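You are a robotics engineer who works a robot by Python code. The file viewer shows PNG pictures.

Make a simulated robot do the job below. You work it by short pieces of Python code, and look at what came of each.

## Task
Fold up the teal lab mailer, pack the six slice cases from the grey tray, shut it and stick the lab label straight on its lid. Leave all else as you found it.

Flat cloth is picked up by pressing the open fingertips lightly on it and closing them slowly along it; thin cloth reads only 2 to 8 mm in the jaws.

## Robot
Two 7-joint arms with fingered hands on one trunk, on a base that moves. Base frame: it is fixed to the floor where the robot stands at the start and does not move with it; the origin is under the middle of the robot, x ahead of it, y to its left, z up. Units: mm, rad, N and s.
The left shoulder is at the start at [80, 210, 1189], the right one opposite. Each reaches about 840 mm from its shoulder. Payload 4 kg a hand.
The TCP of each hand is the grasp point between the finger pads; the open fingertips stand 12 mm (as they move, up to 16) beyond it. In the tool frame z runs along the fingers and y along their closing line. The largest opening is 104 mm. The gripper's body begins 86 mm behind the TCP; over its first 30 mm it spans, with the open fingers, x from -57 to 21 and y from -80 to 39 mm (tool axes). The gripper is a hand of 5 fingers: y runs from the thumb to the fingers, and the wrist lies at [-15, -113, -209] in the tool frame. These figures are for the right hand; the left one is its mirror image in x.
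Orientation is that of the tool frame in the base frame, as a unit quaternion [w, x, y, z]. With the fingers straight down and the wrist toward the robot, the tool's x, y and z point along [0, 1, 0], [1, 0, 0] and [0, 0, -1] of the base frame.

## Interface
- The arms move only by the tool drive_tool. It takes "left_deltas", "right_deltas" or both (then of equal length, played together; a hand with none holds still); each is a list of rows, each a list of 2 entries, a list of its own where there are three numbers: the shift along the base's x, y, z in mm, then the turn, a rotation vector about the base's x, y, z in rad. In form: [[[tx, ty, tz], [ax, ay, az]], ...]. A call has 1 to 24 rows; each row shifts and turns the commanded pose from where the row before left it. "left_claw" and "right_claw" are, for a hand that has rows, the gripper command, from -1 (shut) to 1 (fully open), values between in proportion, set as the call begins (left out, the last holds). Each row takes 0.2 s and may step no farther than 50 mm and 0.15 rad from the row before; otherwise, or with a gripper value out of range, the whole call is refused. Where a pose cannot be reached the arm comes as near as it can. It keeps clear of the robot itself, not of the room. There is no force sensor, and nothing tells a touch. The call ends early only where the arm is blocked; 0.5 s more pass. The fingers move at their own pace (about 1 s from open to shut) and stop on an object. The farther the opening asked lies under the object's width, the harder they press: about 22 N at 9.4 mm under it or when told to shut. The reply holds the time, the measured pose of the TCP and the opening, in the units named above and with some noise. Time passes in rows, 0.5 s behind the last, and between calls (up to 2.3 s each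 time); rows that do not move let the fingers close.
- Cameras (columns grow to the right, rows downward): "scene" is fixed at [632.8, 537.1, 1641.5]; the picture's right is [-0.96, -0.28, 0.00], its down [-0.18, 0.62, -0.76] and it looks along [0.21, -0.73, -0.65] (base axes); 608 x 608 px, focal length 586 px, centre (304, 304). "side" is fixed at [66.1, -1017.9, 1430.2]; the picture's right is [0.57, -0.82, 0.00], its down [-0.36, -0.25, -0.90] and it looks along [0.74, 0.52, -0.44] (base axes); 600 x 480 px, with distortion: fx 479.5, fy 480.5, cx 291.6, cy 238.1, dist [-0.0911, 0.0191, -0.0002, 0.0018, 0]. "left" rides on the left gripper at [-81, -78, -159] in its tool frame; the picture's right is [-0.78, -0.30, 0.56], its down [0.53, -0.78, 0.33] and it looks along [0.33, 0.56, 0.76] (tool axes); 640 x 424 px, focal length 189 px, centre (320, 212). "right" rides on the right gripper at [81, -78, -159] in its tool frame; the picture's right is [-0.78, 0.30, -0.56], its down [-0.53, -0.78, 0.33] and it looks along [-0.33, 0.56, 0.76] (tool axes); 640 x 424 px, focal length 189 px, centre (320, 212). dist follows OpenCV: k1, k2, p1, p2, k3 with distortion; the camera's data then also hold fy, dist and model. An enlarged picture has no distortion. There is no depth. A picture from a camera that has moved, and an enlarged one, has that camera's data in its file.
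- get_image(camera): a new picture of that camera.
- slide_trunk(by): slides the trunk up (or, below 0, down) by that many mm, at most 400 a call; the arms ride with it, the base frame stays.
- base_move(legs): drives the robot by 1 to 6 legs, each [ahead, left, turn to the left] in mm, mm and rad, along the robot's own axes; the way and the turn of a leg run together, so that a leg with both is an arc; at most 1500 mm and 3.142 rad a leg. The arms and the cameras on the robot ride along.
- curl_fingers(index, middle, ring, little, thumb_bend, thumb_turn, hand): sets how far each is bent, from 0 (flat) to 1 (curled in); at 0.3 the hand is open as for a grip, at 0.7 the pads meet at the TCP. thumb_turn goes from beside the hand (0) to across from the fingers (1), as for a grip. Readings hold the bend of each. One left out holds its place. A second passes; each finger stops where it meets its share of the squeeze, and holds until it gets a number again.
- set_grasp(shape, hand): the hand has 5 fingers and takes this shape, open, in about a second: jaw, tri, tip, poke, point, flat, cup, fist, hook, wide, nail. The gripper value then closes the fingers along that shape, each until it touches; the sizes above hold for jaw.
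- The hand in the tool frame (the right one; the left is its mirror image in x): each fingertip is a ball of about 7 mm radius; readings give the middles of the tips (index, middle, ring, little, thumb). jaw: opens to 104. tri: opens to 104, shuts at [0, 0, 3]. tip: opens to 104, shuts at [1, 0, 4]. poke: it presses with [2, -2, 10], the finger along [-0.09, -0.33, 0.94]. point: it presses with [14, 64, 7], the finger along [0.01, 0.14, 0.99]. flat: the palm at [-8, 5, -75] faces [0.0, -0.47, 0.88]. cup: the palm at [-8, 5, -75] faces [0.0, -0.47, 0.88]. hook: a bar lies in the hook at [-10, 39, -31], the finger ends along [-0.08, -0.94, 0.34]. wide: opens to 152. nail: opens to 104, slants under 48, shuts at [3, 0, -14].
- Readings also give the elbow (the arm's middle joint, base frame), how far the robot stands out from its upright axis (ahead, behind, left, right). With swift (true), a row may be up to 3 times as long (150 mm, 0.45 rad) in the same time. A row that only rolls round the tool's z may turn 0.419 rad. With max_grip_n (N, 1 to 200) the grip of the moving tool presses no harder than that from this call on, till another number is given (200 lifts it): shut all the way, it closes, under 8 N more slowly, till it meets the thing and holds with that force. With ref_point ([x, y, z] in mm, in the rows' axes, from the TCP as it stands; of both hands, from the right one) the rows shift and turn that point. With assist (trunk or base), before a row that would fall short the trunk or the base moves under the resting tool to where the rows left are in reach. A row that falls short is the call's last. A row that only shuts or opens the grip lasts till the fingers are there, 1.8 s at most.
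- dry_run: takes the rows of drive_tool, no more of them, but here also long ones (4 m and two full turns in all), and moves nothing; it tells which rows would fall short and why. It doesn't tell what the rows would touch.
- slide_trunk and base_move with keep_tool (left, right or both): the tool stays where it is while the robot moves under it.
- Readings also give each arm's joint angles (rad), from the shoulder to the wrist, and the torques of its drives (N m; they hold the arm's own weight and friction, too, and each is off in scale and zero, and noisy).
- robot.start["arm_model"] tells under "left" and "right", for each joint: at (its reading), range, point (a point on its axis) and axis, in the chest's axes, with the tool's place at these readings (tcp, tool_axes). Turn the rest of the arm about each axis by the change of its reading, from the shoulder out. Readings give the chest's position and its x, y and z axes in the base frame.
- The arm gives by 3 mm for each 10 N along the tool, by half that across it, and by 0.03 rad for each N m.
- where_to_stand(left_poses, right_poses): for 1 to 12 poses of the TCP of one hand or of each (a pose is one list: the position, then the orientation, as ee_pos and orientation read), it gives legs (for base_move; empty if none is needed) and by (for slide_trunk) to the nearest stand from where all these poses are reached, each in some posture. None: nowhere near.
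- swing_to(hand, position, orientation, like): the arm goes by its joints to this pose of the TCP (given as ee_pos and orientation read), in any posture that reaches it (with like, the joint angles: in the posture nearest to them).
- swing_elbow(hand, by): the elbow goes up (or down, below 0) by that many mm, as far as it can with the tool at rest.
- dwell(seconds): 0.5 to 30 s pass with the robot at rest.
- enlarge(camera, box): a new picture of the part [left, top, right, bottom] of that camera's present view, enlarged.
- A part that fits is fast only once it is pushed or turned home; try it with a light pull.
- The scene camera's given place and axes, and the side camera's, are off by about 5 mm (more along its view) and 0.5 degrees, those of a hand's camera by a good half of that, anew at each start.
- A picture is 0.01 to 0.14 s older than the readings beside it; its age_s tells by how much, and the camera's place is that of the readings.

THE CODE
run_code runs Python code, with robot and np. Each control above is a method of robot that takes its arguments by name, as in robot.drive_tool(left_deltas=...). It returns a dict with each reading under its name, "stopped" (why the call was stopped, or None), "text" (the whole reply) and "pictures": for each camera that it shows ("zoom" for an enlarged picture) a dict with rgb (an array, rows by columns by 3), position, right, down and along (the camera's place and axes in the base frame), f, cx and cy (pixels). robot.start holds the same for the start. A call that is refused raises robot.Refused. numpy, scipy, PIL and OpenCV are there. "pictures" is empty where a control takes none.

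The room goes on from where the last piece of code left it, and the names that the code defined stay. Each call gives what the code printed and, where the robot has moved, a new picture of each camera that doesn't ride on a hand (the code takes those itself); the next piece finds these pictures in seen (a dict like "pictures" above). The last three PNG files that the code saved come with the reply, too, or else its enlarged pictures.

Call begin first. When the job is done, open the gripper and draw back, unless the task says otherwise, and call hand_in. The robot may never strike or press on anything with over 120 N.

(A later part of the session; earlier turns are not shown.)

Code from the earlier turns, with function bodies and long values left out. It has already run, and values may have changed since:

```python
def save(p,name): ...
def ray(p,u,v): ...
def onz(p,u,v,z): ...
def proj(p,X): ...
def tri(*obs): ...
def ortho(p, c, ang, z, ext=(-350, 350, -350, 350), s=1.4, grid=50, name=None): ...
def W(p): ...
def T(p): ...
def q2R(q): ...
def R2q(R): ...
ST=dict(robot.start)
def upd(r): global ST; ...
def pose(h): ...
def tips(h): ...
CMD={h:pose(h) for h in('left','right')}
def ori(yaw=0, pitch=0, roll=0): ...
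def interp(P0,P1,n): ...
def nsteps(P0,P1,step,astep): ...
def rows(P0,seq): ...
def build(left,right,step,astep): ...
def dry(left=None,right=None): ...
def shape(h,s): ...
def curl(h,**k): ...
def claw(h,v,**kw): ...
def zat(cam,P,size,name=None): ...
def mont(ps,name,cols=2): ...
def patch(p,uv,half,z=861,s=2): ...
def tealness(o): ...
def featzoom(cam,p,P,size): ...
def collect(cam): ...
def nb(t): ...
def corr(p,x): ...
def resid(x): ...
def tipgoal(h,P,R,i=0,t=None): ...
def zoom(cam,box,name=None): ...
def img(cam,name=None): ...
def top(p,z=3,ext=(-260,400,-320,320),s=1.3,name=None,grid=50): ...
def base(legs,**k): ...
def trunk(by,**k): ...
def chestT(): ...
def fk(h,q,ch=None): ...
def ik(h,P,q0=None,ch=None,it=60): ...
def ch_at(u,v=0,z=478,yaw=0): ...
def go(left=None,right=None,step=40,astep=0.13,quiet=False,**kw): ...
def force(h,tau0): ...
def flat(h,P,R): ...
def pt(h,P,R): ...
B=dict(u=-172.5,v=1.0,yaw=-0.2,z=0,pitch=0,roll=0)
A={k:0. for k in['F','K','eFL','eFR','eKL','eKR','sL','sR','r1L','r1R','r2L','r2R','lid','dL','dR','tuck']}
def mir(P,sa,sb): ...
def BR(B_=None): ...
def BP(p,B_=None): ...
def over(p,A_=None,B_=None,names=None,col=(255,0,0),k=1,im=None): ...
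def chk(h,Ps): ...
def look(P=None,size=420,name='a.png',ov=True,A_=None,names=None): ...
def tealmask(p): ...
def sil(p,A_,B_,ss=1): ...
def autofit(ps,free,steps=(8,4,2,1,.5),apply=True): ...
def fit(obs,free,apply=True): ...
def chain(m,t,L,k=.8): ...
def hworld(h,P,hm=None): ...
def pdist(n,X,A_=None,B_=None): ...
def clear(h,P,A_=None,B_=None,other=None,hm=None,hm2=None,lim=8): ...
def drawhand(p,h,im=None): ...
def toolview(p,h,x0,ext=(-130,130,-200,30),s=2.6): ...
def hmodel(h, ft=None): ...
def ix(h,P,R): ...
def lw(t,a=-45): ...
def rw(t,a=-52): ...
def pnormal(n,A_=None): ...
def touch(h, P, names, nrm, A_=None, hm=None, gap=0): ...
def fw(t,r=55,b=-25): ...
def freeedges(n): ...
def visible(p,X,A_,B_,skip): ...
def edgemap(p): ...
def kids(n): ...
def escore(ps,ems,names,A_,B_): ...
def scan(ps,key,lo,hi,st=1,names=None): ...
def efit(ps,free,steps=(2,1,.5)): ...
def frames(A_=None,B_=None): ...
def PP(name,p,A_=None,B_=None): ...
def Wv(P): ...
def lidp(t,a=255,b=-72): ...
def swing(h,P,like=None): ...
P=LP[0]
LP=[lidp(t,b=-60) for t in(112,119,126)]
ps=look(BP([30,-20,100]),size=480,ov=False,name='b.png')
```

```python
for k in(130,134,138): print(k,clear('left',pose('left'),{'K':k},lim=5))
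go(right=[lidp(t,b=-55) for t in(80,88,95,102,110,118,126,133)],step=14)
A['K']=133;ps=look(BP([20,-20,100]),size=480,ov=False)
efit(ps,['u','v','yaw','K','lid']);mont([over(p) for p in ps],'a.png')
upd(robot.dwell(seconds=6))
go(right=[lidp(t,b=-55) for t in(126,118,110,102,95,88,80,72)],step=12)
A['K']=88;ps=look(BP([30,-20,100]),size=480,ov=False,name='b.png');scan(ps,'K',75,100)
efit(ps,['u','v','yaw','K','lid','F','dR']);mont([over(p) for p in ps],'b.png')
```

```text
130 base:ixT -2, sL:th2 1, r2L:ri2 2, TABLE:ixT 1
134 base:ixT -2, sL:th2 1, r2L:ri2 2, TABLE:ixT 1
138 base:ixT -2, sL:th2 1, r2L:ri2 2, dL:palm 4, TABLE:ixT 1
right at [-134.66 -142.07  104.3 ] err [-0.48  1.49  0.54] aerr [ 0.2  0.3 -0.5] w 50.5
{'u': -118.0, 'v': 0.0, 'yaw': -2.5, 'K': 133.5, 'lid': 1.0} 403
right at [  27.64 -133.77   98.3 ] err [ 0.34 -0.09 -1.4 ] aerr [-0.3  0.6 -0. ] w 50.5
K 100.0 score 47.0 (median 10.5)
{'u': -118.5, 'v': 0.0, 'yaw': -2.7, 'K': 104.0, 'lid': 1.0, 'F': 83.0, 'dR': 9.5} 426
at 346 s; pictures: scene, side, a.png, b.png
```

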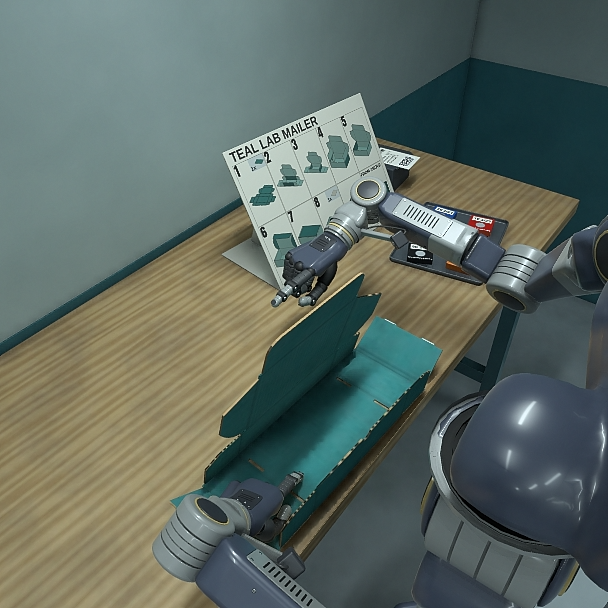

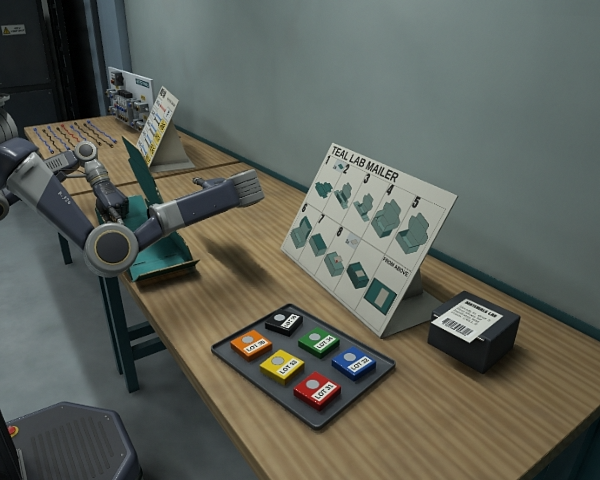

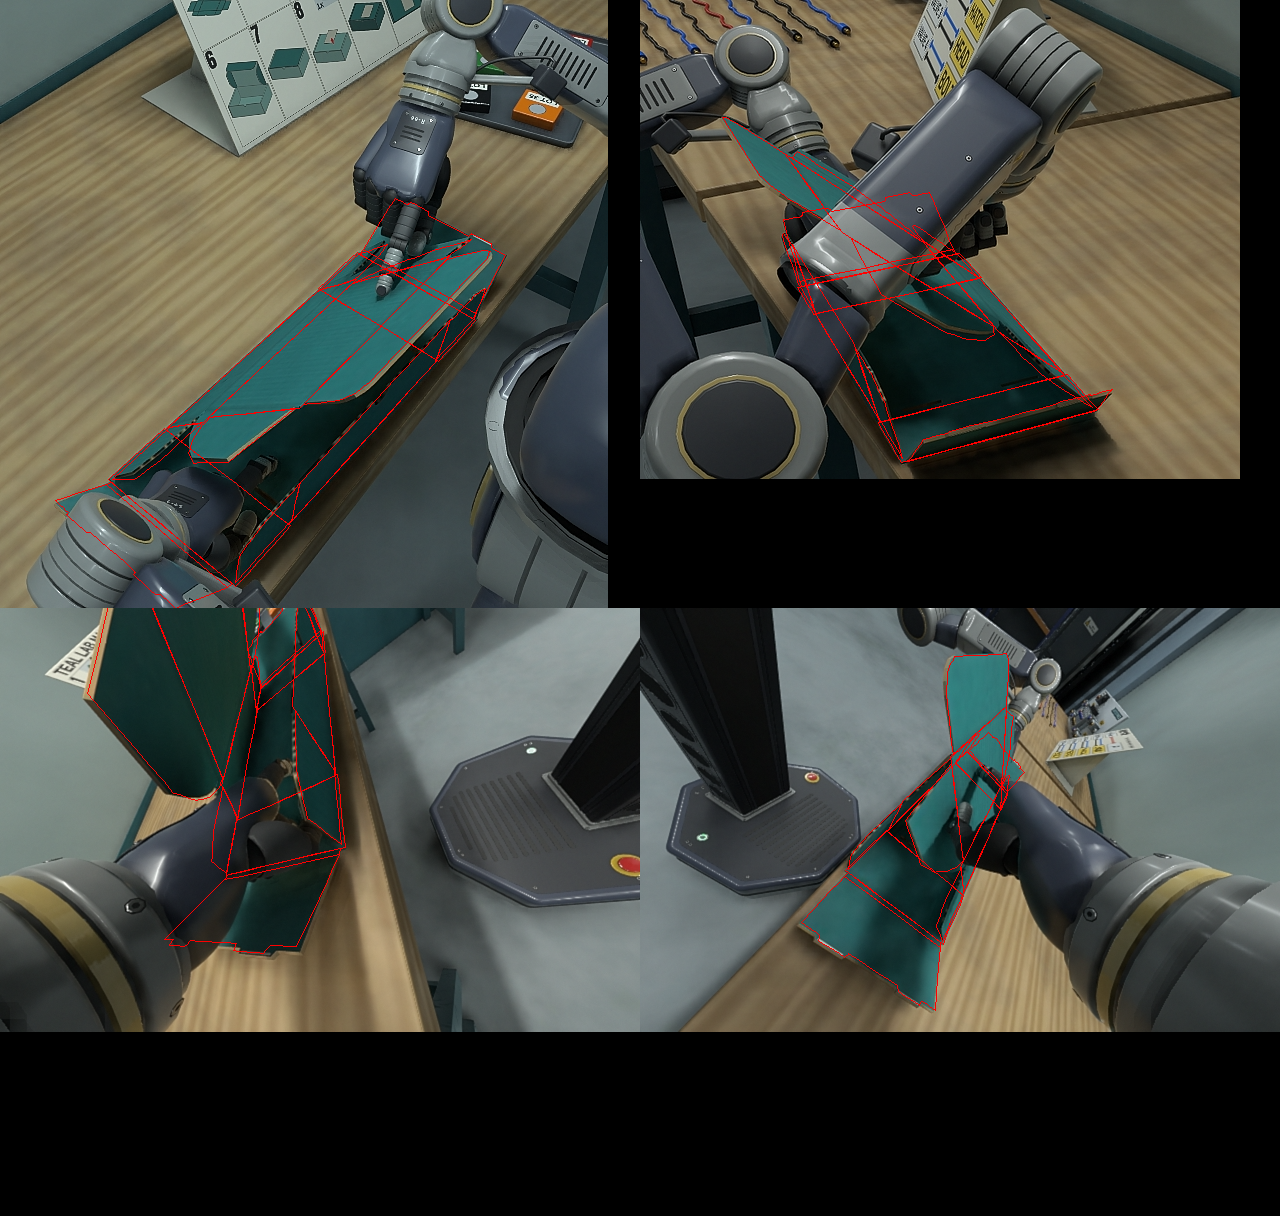

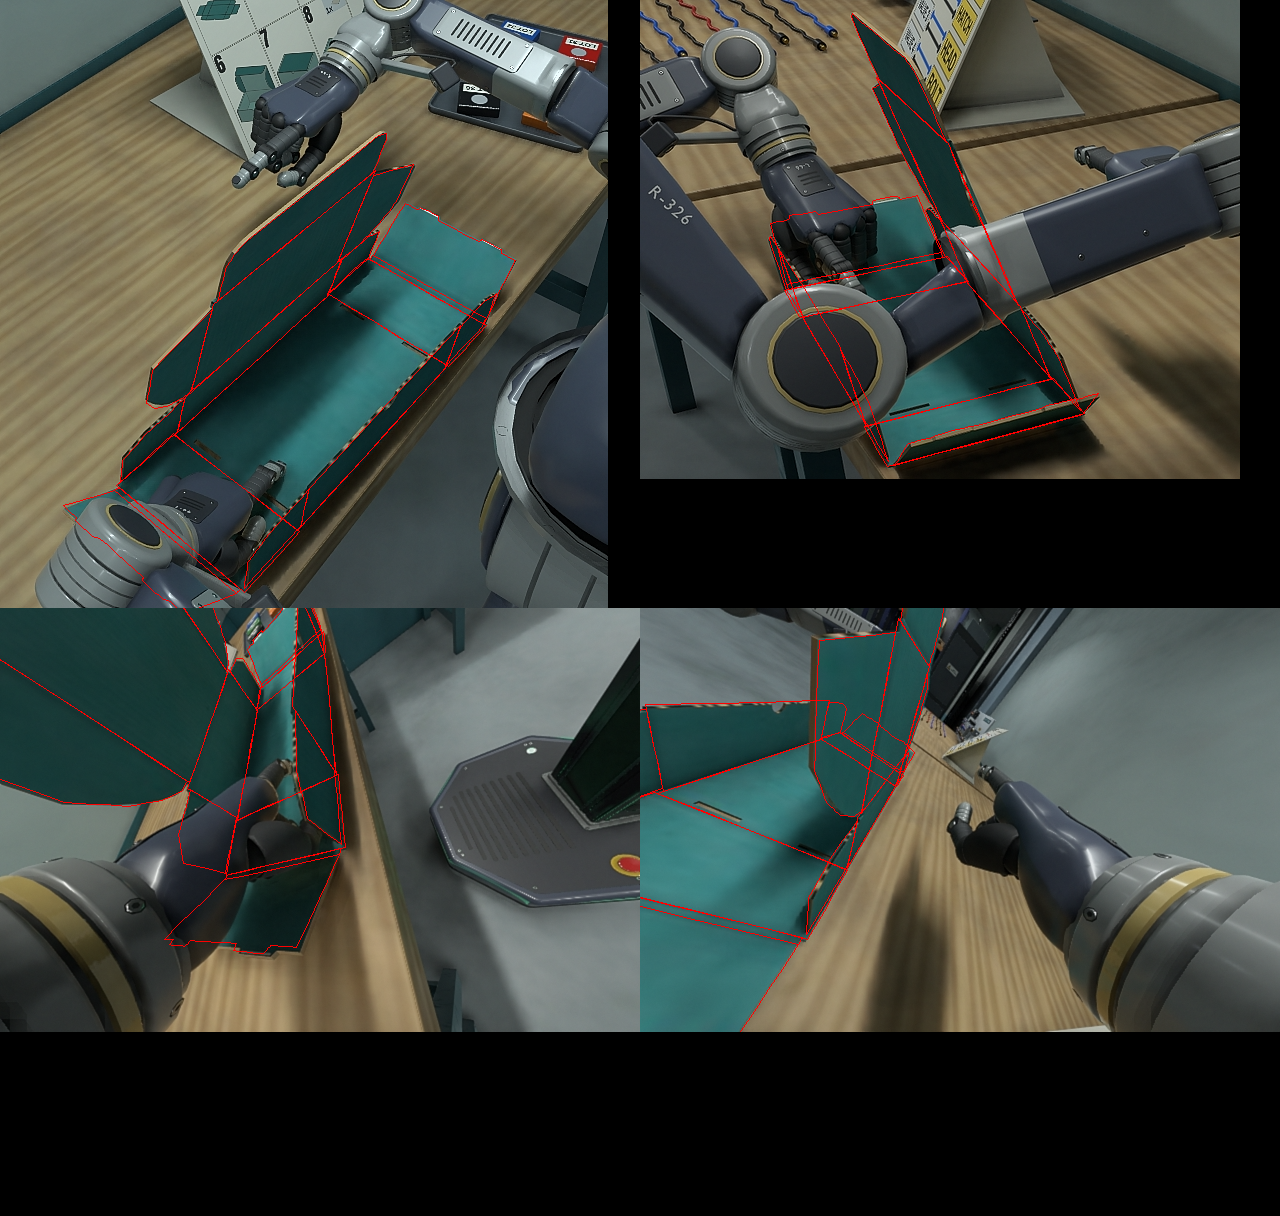

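```python
def lidb(t,a=245,b=-55): return ix('right',PP('lid',[a,b,9],{'K':t}),ori(45,20))
P=lidb(112)
way=[(CMD['right'][0]+[-10,-170,30],ori(75,25)),(P[0]+[-30,-170,20],P[1]),(P[0]+[-30,-40,0],P[1]),P]
cur=CMD['right']
for w in way:
    for Q in interp(cur,w,4): print(clear('right',Q,lim=15),end=' | ')
    cur=w
go(right=way,step=30)
ps=look(BP([30,-20,100]),size=480,ov=False);scan(ps,'K',90,112)
go(right=[lidb(t) for t in(100,90,80,70)],step=14)
go(right=[lidb(t) for t in(80,90,100,112)],step=14)
ps=look(BP([30,-20,100]),size=480,ov=False);scan(ps,'K',70,110);efit(ps,['u','v','yaw','K','lid']);mont([over(p) for p in ps],'a.png')
```

```text
|  |  |  |  |  |  |  |  |  |  |  |  |  |  |  | ['right hand out of reach, approached as far as the arm can: row 16 (row 16: joint 1, 6 at its end (1 is at the shoulder); short by 19.0 mm and 0.0 rad)']
{'right': array([-197.31, -257.36,  111.9 ])}
Traceback (most recent call last):
  File "code62", line 8, in <module>
    go(right=way,step=30)
    ~~^^^^^^^^^^^^^^^^^^^
  File "code20", line 10, in go
    print({h:pose(h)[0] for h in seq}); raise RuntimeError('stopped')
                                        ^^^^^^^^^^^^^^^^^^^^^^^^^^^^^
RuntimeError: stopped
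at 349 s; pictures: scene, side
```

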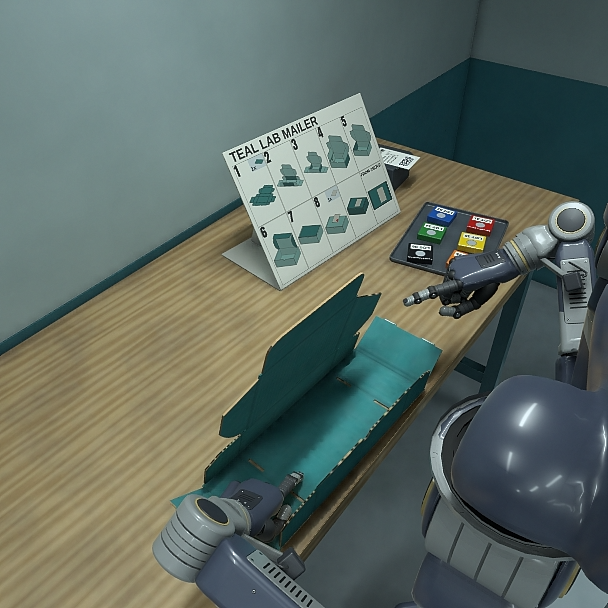

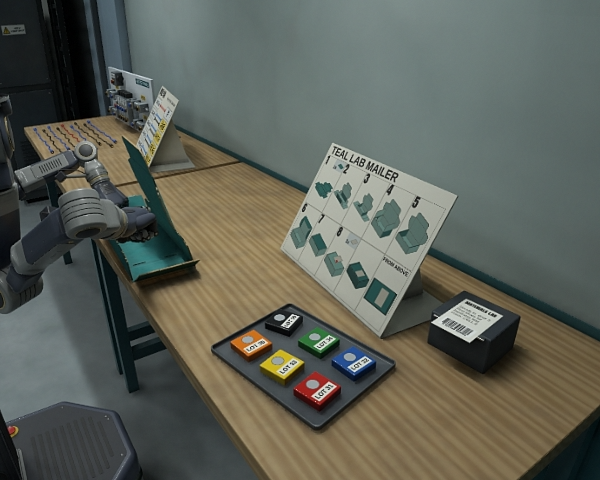

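```python
print(ST['right_joint angles'])
go(left=(pose('left')[0]+[0,0,8],CMD['left'][1]),step=5);keepL=CMD['left']
base([[-130,0,0]],keep_tool='both');trunk(80,keep_tool='both');print(ST['right_joint angles'],ST['left_joint angles'])
HL=ix('left',BP([-25,82,10]),ori(-77,1));print(clear('left',HL))
go(left=(HL[0]+[0,0,6],HL[1]),step=5);go(left=(HL[0]+[0,0,-8],HL[1]),step=5)
P=lidb(112);go(right=[(P[0]+[-30,-40,0],P[1]),P],step=30)
ps=look(BP([30,-20,100]),size=480,ov=False);scan(ps,'K',90,112);efit(ps,['u','v','yaw','K'])
go(right=[lidb(t) for t in(100,90,80,70)],step=14)
go(right=[lidb(t) for t in(80,90,100,112)],step=14)
ps=look(BP([30,-20,100]),size=480,ov=False);scan(ps,'K',70,110);efit(ps,['u','v','yaw','K','lid']);mont([over(p) for p in ps],'a.png')
```

```text
[1.693, 0.023, -0.733, 2.162, 1.175, -2.014, -1.103]
left at [-152.27  182.14  -12.5 ] err [ 0.9  -0.94  0.1 ] aerr [ 0.2  0.  -0.2] w 50.3
robot [-646.4    -7.03] -0.0930478646283807
chest z 1322.6
[1.417, 0.262, -0.944, 1.698, 1.14, -1.443, -1.141] [0.855, 0.627, -1.138, 1.14, 1.21, -1.241, -1.332]
base:ixT -1, sL:thT 0, TABLE:ixT 2
left at [-150.15  178.56  -10.7 ] err [-0.73 -0.32 -0.03] aerr [-0.2 -0.  -0. ] w 50.3
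left at [-149.32  179.2   -16.6 ] err [0.09 0.32 8.07] aerr [-0.6 -0.  -0. ] w 48.6
right at [-166.72 -121.59   97.5 ] err [ 0.79 -0.29 -0.2 ] aerr [-0.  -0.3  0.1] w 50.5
K 104.0 score 188.2 (median 41.1)
{'u': -118.5, 'v': -1.0, 'yaw': -2.7, 'K': 104.0} 471
right at [ -46.09 -129.19  110.1 ] err [ 0.7  -1.19  2.62] aerr [-0.  -0.3  0.1] w 51.7
right at [-168.62 -120.82   97.4 ] err [-1.11  1.48 -0.3 ] aerr [-0.  -0.4  0.1] w 50.4
K 83.0 score 202.2 (median 31.8)
{'u': -118.5, 'v': -1.0, 'yaw': -2.5, 'K': 83.0, 'lid': 0.5} 503
at 367 s; pictures: scene, side, a.png
```

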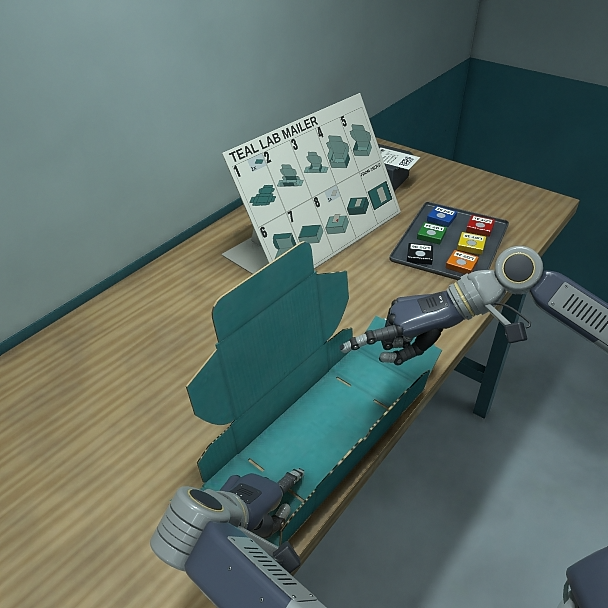

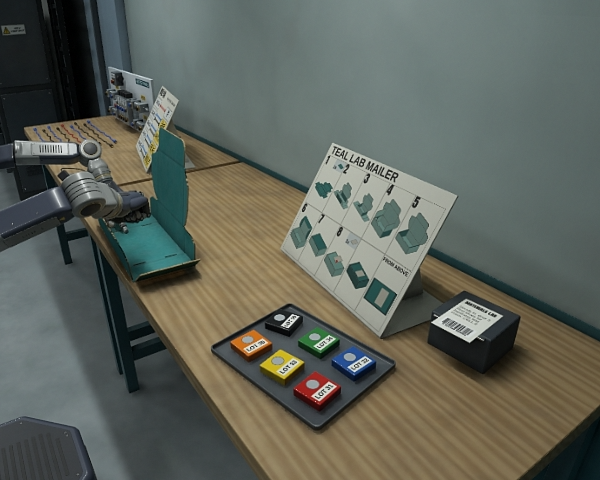

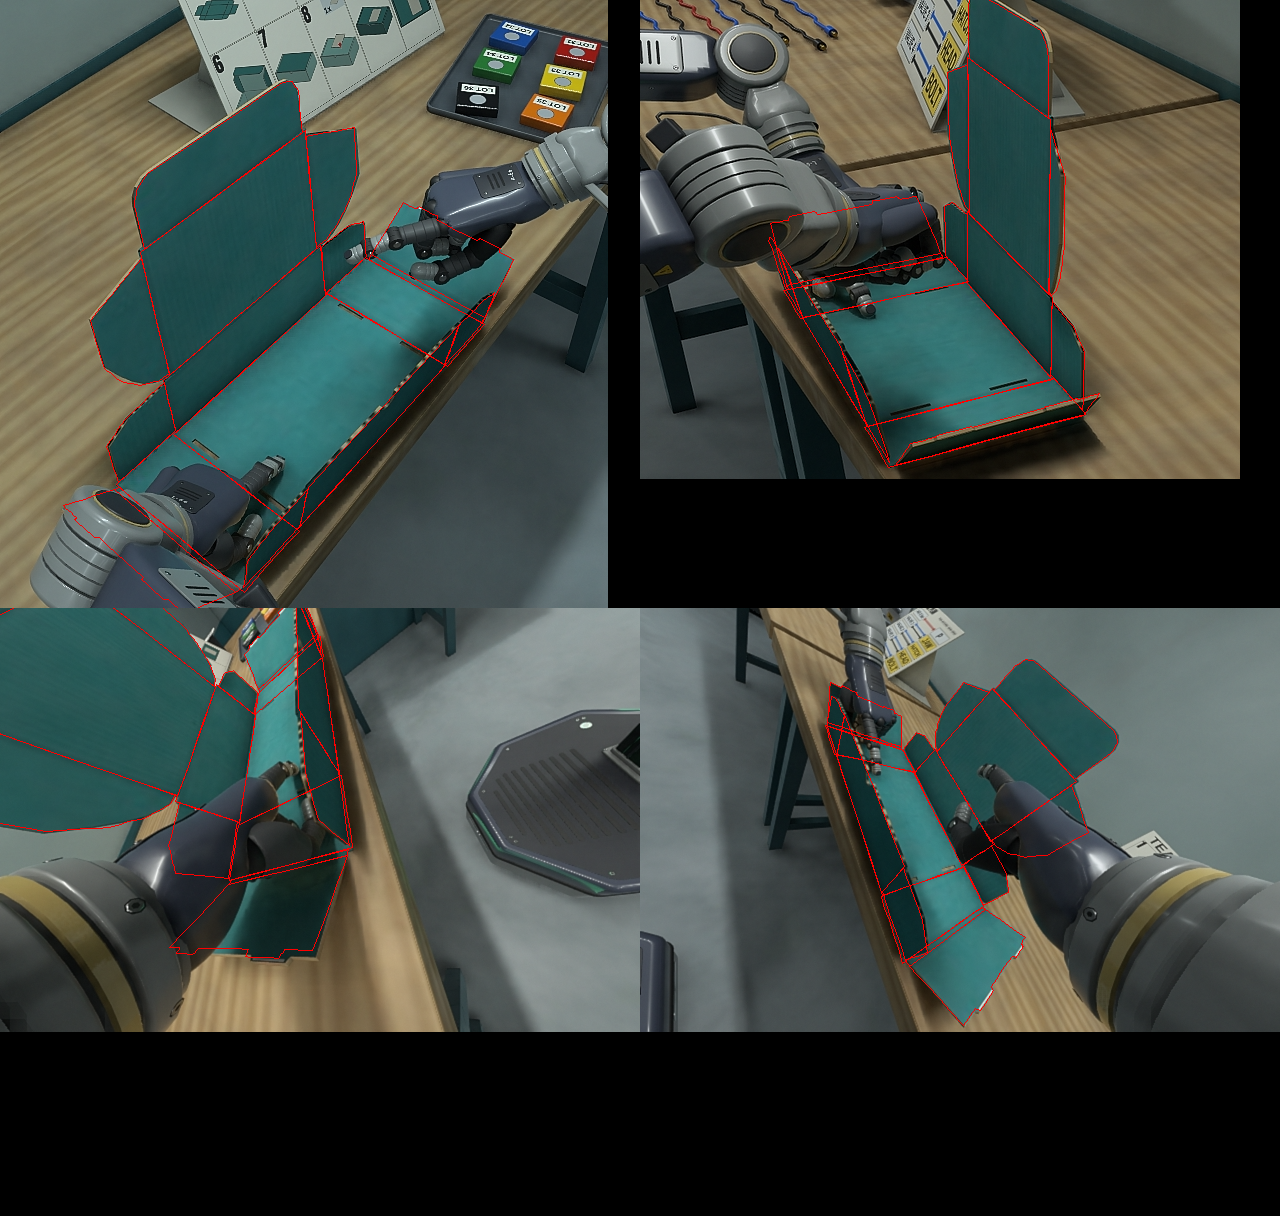

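```python
go(right=([-230,-260,130],ori(45,15)),left=[(pose('left')[0]+[0,0,15],CMD['left'][1]),(pose('left')[0]+[0,0,130],CMD['left'][1])],step=25)
shape('left','jaw');trunk(60)
def BO(yaw=0,pitch=0,roll=0): return ori(yaw+B['yaw'],pitch,roll)
HL=(BP([-5,40,12]),BO(-90));print(clear('left',HL,{'F':118}))
go(left=[(HL[0]+[0,0,140],HL[1]),(HL[0]+[0,0,10],HL[1])]);go(left=(HL[0]+[0,0,-9],HL[1]),step=6)
def earp(h,n,phi,r=60,z=33):
    s=1 if n[-1]=='L' else -1;f=-1 if n[1]=='F' else 1
    X=PP(n,[f*(76+z),s*(114.5+r),-9],{n:phi})
    if f<0: R=BO(-s*np.interp(phi,[0,130],[15,75]),-35)
    else: R=BO(-s*np.interp(phi,[0,130],[0,25]),-40,s*np.interp(phi,[0,60],[-8,0]))
    return ix(h,X,R)
for n in('eFR','eKR'):
    Ps=[earp('right',n,t,r=60 if n=='eFR' else 64) for t in(-10,0,30,60,90,125)];chk('right',Ps)
    for t,P in zip((-10,0,30,60,90,125),Ps): print(n,t,clear('right',P,{n:max(t,0),**({'eFR':92} if n=='eKR' else {})}))
```

```text
left at [-149.43  178.09  112.5 ] err [-0.27 -0.96 -0.7 ] aerr [-0.1 -0.1  0.1] w 50.2
right at [-230.85 -259.84  131.7 ] err [-0.85  0.16  1.7 ] aerr [ 0.1 -0.  -0. ] w 50.4
chest z 1380.8
base:miT -3, TABLE:miT 0
left at [-121.51   40.56   22.6 ] err [0.21 1.38 0.6 ] aerr [-0.   0.1  0. ] w 104.1
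left at [-121.86   39.25   11.7 ] err [-0.15  0.07  8.7 ] aerr [-1.3 -0.3  0. ] w 103.0
right [(0, 0), (0, 0), (0, 0), (0, 0), (0, 0), (0, 0)] [ 0.5   0.81 -1.24  1.18  0.77 -1.5  -0.66]
eFR -10 eFR:ix2 7
eFR 0 eFR:ix2 -3
eFR 30 eFR:ix2 -3
eFR 60 eFR:ix2 -2
eFR 90 eFR:ix2 -0
eFR 125 eFR:ixT 0
right [(0, 0), (0, 0), (0, 0), (0, 0), (0, 0), (0, 0)] [ 0.34  0.81 -1.1   1.08  0.72 -1.59  0.19]
eKR -10 
eKR 0 eKR:ix2 -2
eKR 30 eKR:ix2 -0
eKR 60 eKR:ix2 -0
eKR 90 eKR:ix2 -0
eKR 125 eKR:ix2 -0
at 376 s; pictures: scene, side
```

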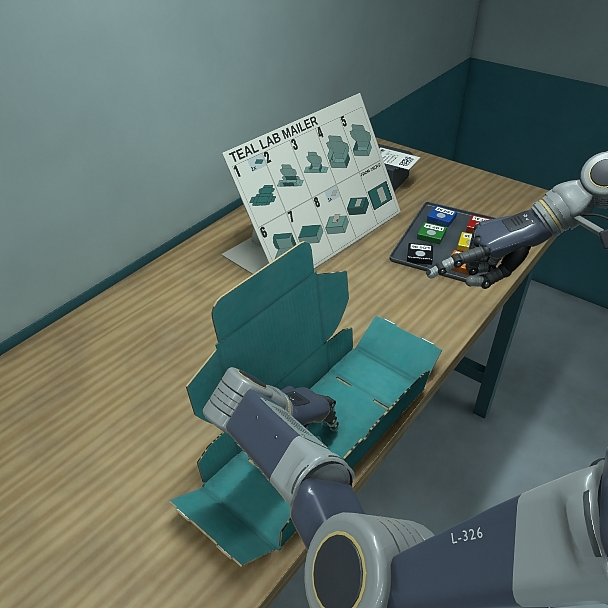

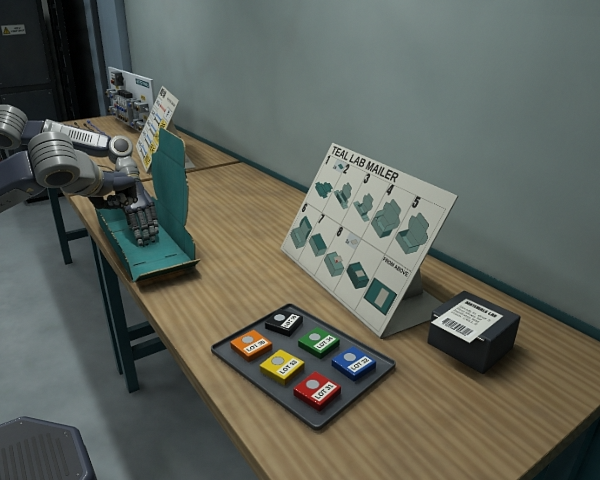

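```python
def fw(t,r=55,b=-25): return ix('right',PP('F',[-76-r,b,-9],{'F':t}),BO(25,np.interp(t,[60,120],[10,-5])))
P=fw(70);go(right=[(P[0]+[-40,-40,60],P[1]),P],step=30)
go(right=[fw(t) for t in(80,90,100,110,118)],step=12);upd(robot.dwell(seconds=1.5))
go(right=[fw(t) for t in(110,100,90,80,68)],step=12)
ps=look(BP([0,-40,50]),size=420,ov=False);scan(ps,'F',75,105);efit(ps,['u','v','yaw','K','F']);mont([over(p) for p in ps],'a.png')
```

```text
right at [-302.7   -67.84   12.9 ] err [ 0.45 -0.27  0.11] aerr [-0.3 -0.1  0.2] w 50.4
right at [-263.43  -71.09   37.7 ] err [-0.07  0.69  0.8 ] aerr [-0.1  0.   0.6] w 50.7
right at [-302.78  -66.8    11.8 ] err [1.74 0.57 0.79] aerr [0.  0.1 0.1] w 50.3
F 90.0 score 114.4 (median 41.9)
{'u': -117.0, 'v': -1.0, 'yaw': -2.1, 'K': 83.5, 'F': 89.5} 384
at 385 s; pictures: scene, side, a.png
```

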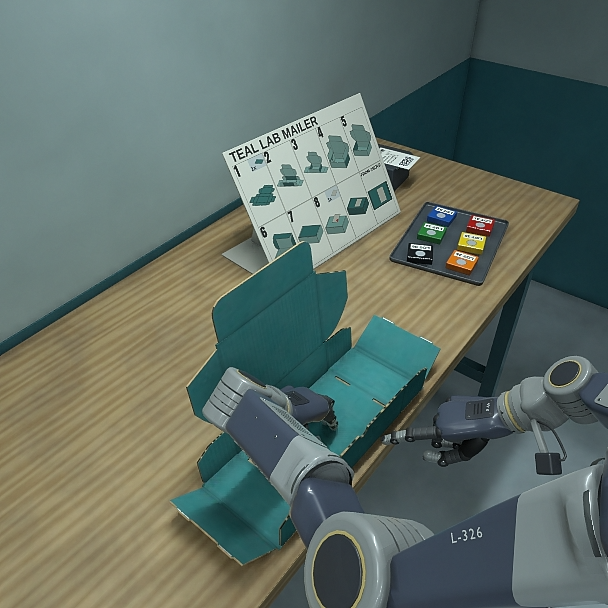

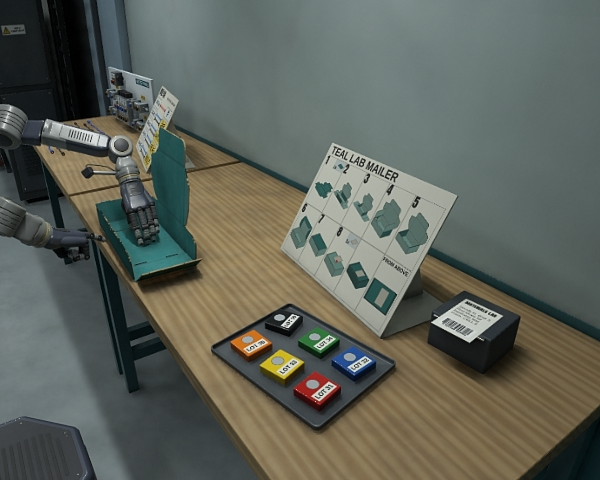

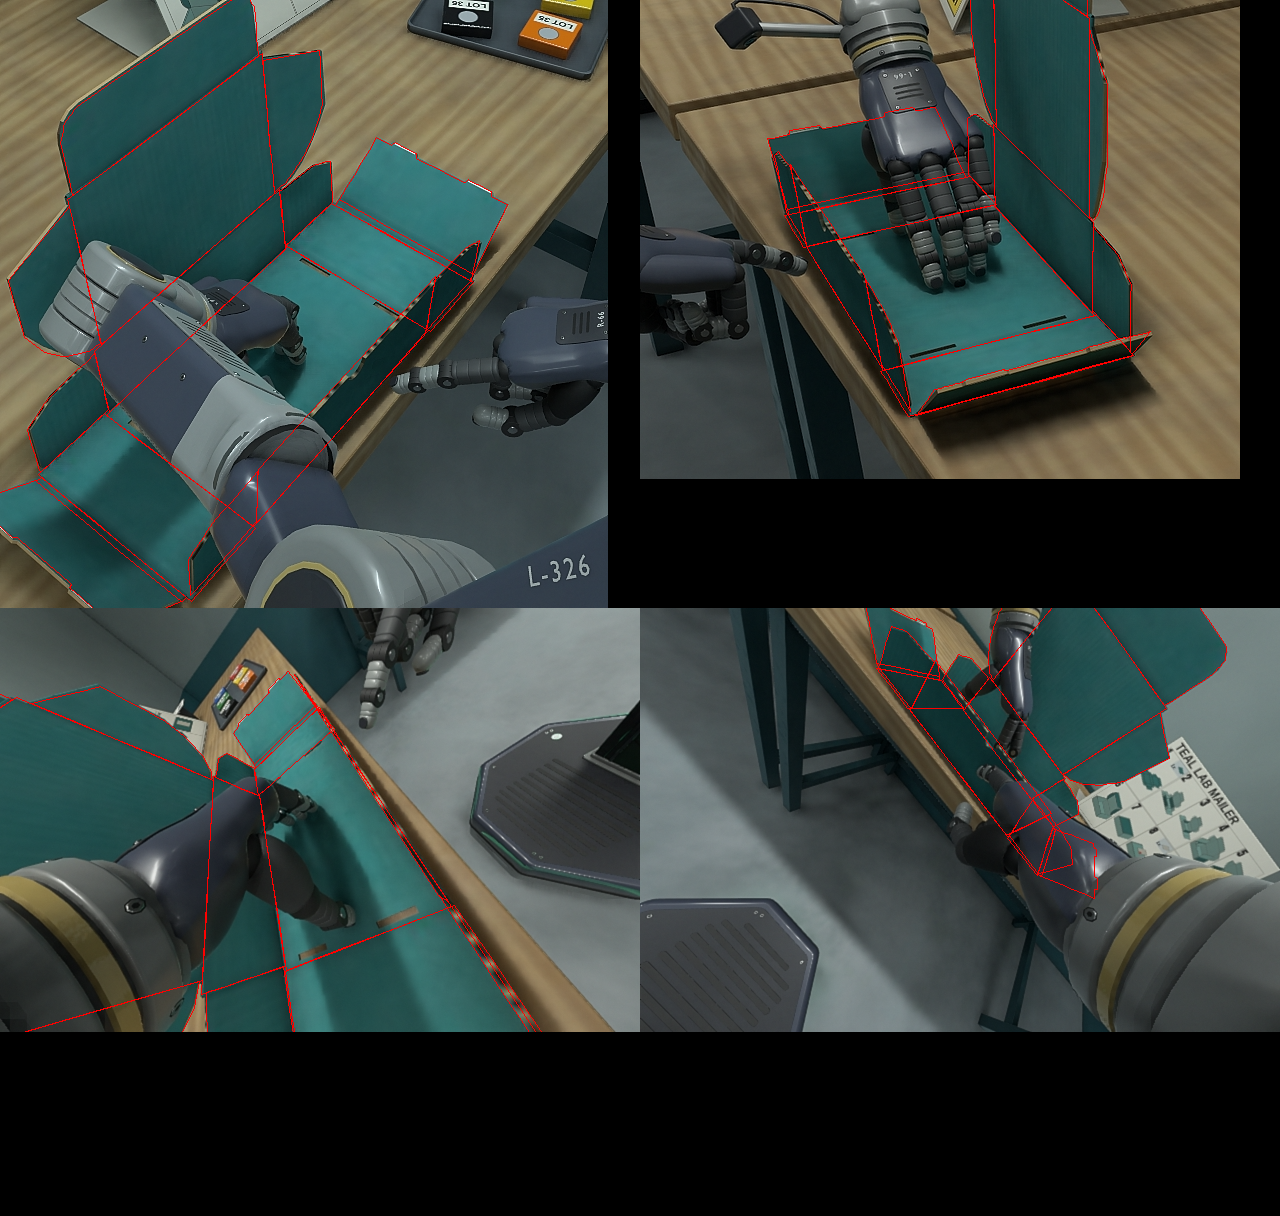

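```python
def ep(t): return earp('right','eFR',t,r=58,z=30)
P=ep(-14);go(right=[(CMD['right'][0]+[-10,-60,40],None),(P[0]+[-30,0,20],P[1]),P],step=30)
go(right=[ep(t) for t in range(0,61,10)],step=10)
ps=look(BP([-20,-100,40]),size=330,A_={'eFR':60},name='a.png')
go(right=[ep(t) for t in(70,80,90,100,110,122)],step=10);upd(robot.dwell(seconds=2.5))
ps=look(BP([-20,-100,40]),size=330,A_={'eFR':122},name='b.png')
go(right=[ep(t) for t in(110,100,90,80,70,60)],step=10)
A['eFR']=90;ps=look(BP([-20,-100,40]),size=330,ov=False,name='c.png');scan(ps,'eFR',60,120);efit(ps,['u','v','yaw','F','eFR']);mont([over(p) for p in ps],'c.png')
```

```text
right at [-308.73 -197.83   65.8 ] err [ 1.35  0.48 -0.08] aerr [-0.1  0.  -0.1] w 50.5
['right hand out of reach, approached as far as the arm can: row 1 (row 1: joint 1 at its end (1 is at the shoulder); short by 6.0 mm and 0.0 rad)']
{'right': array([-309.01, -197.94,   66.1 ])}
Traceback (most recent call last):
  File "code66", line 3, in <module>
    go(right=[ep(t) for t in range(0,61,10)],step=10)
    ~~^^^^^^^^^^^^^^^^^^^^^^^^^^^^^^^^^^^^^^^^^^^^^^^
  File "code20", line 10, in go
    print({h:pose(h)[0] for h in seq}); raise RuntimeError('stopped')
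                                        ^^^^^^^^^^^^^^^^^^^^^^^^^^^^^
RuntimeError: stopped
at 391 s; pictures: scene, side
```

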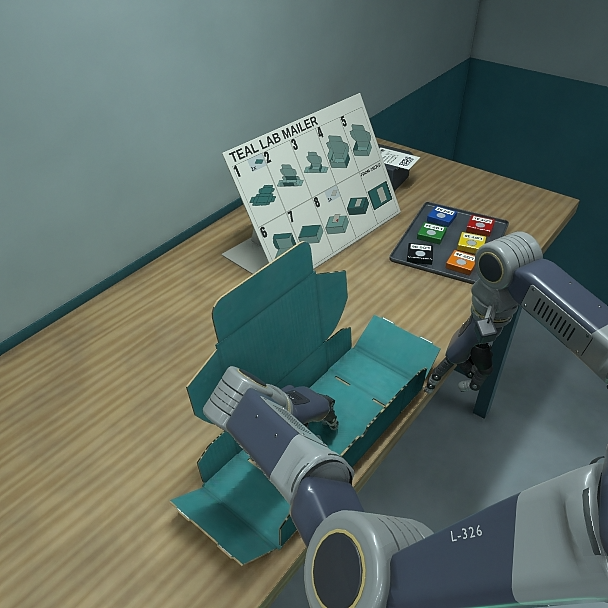

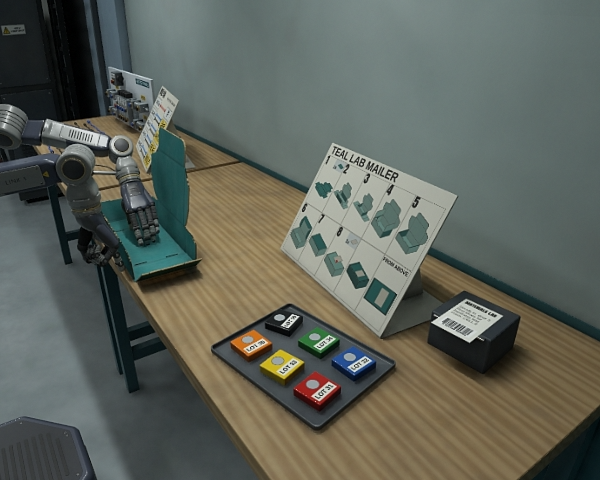

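```python
def post(h): print(h,ST[h+'_joint angles'],'elbow',T(ST[h+'_elbow']),'chest',chestT()[0])
post('right');post('left')
r=upd(robot.swing_elbow(hand='right',by=-150));CMD['right']=pose('right');post('right')
```

```text
right [1.848, -0.4, -1.545, 1.717, -0.382, -1.665, -0.586] elbow [-555.5   -93.18  245.8 ] chest [-644.99   -0.92  523.1 ]
left [0.222, 0.787, -1.005, 0.653, 1.401, -1.11, -1.548] elbow [-367.52  270.82  302.5 ] chest [-644.99   -0.92  523.1 ]
right [1.85, -0.347, -1.592, 1.717, -0.332, -1.682, -0.538] elbow [-555.46 -107.52  238.9 ] chest [-644.95   -0.47  522.9 ]
at 394 s; pictures: scene, side
```

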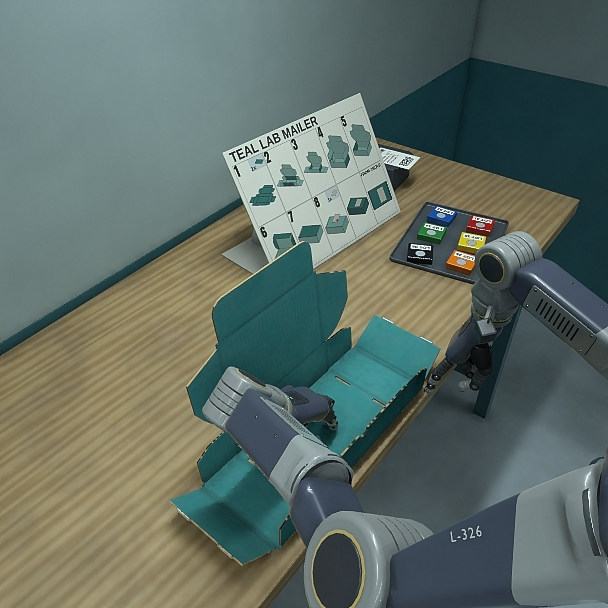

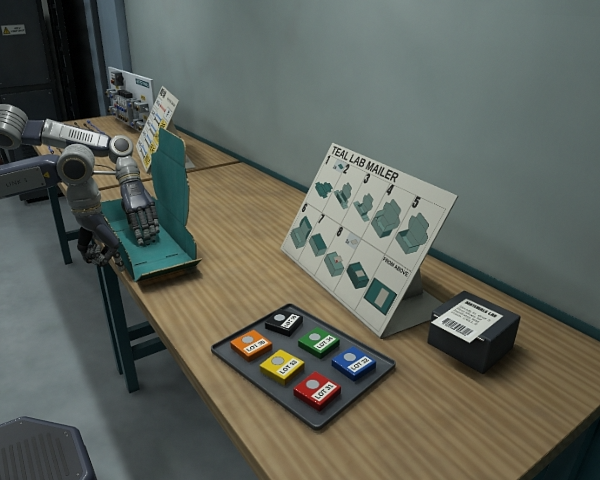

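```python
P=ep(-14)
go(right=(P[0]+[-80,-30,0],P[1]),step=20);post('right')
r=upd(robot.swing_elbow(hand='right',by=-150));CMD['right']=pose('right');post('right')
go(right=(P[0]+[0,0,0],P[1]),step=15);post('right')
dry(right=[ep(t) for t in(0,20,40,60,80,100,122)]);
```

```text
right at [-390.69 -230.99   64.2 ] err [-0.6  -2.68 -1.68] aerr [ 0.  -0.3  0.1] w 50.5
right [1.342, -0.442, -0.881, 1.953, -0.312, -1.627, -0.768] elbow [-611.23  -79.97  258.6 ] chest [-645.41   -0.65  522.9 ]
right [0.97, -0.307, -0.667, 1.953, -0.169, -1.676, -0.581] elbow [-636.36 -132.56  242.6 ] chest [-645.59   -1.58  522.4 ]
right at [-308.73 -195.9    66.2 ] err [1.36 2.42 0.32] aerr [0.3 0.2 0.1] w 50.5
right [0.853, 0.098, -0.944, 1.717, 0.089, -1.744, -0.124] elbow [-569.89 -236.55  222.2 ] chest [-644.37   -1.43  521.9 ]
every row is in reach
right fingertips at the last pose, as now bent (base frame): [[715.0, -103.0, 893.0], [688.0, -167.0, 979.0], [698.0, -176.0, 984.0], [710.0, -183.0, 988.0], [676.0, -138.0, 932.0]]
at 401 s; pictures: scene, side
```

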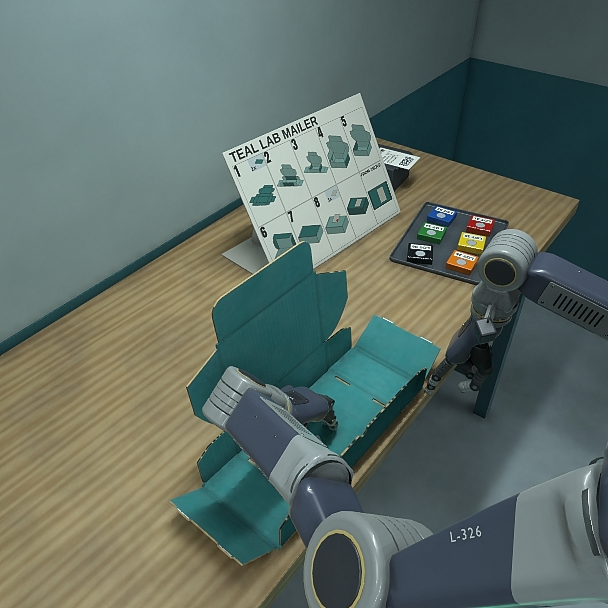

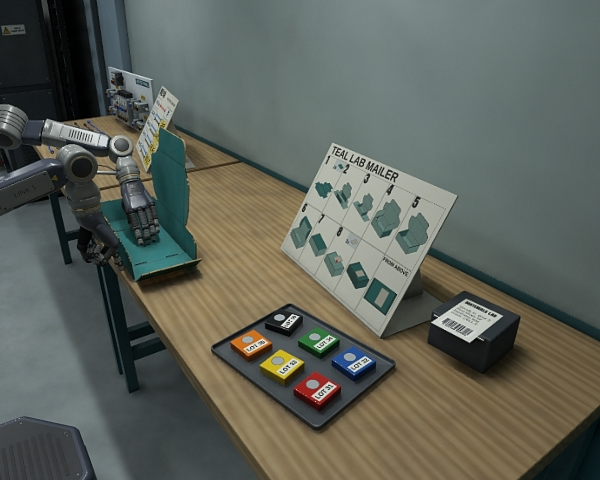

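```python
go(right=[ep(t) for t in range(0,61,10)],step=10)
ps=look(BP([-20,-100,40]),size=330,A_={'eFR':60},name='a.png')
go(right=[ep(t) for t in(70,80,90,100,110,122)],step=10);upd(robot.dwell(seconds=2.5))
ps=look(BP([-20,-100,40]),size=330,A_={'eFR':122},name='b.png')
go(right=[ep(t) for t in(110,100,90,80,70,60)],step=10)
A['eFR']=90;ps=look(BP([-20,-100,40]),size=330,ov=False,name='c.png');scan(ps,'eFR',60,120);efit(ps,['u','v','yaw','F','eFR']);mont([over(p) for p in ps],'c.png')
```

```text
right at [-214.77 -218.01   66.8 ] err [1.08 2.68 0.32] aerr [-0.   0.5 -0. ] w 49.7
right at [-162.54 -181.04   66.2 ] err [ 1.88  1.66 -0.35] aerr [-0.2  0.4 -0.1] w 56.7
right at [-215.95 -217.71   66.  ] err [-0.1   2.97 -0.48] aerr [ 0.2  0.5 -0.3] w 50.2
eFR 89.0 score 21.2 (median 9.6)
{'u': -117.5, 'v': -0.5, 'yaw': -2.1, 'F': 83.5, 'eFR': 90.0} 248
at 418 s; pictures: scene, side, a.png, b.png, c.png
```

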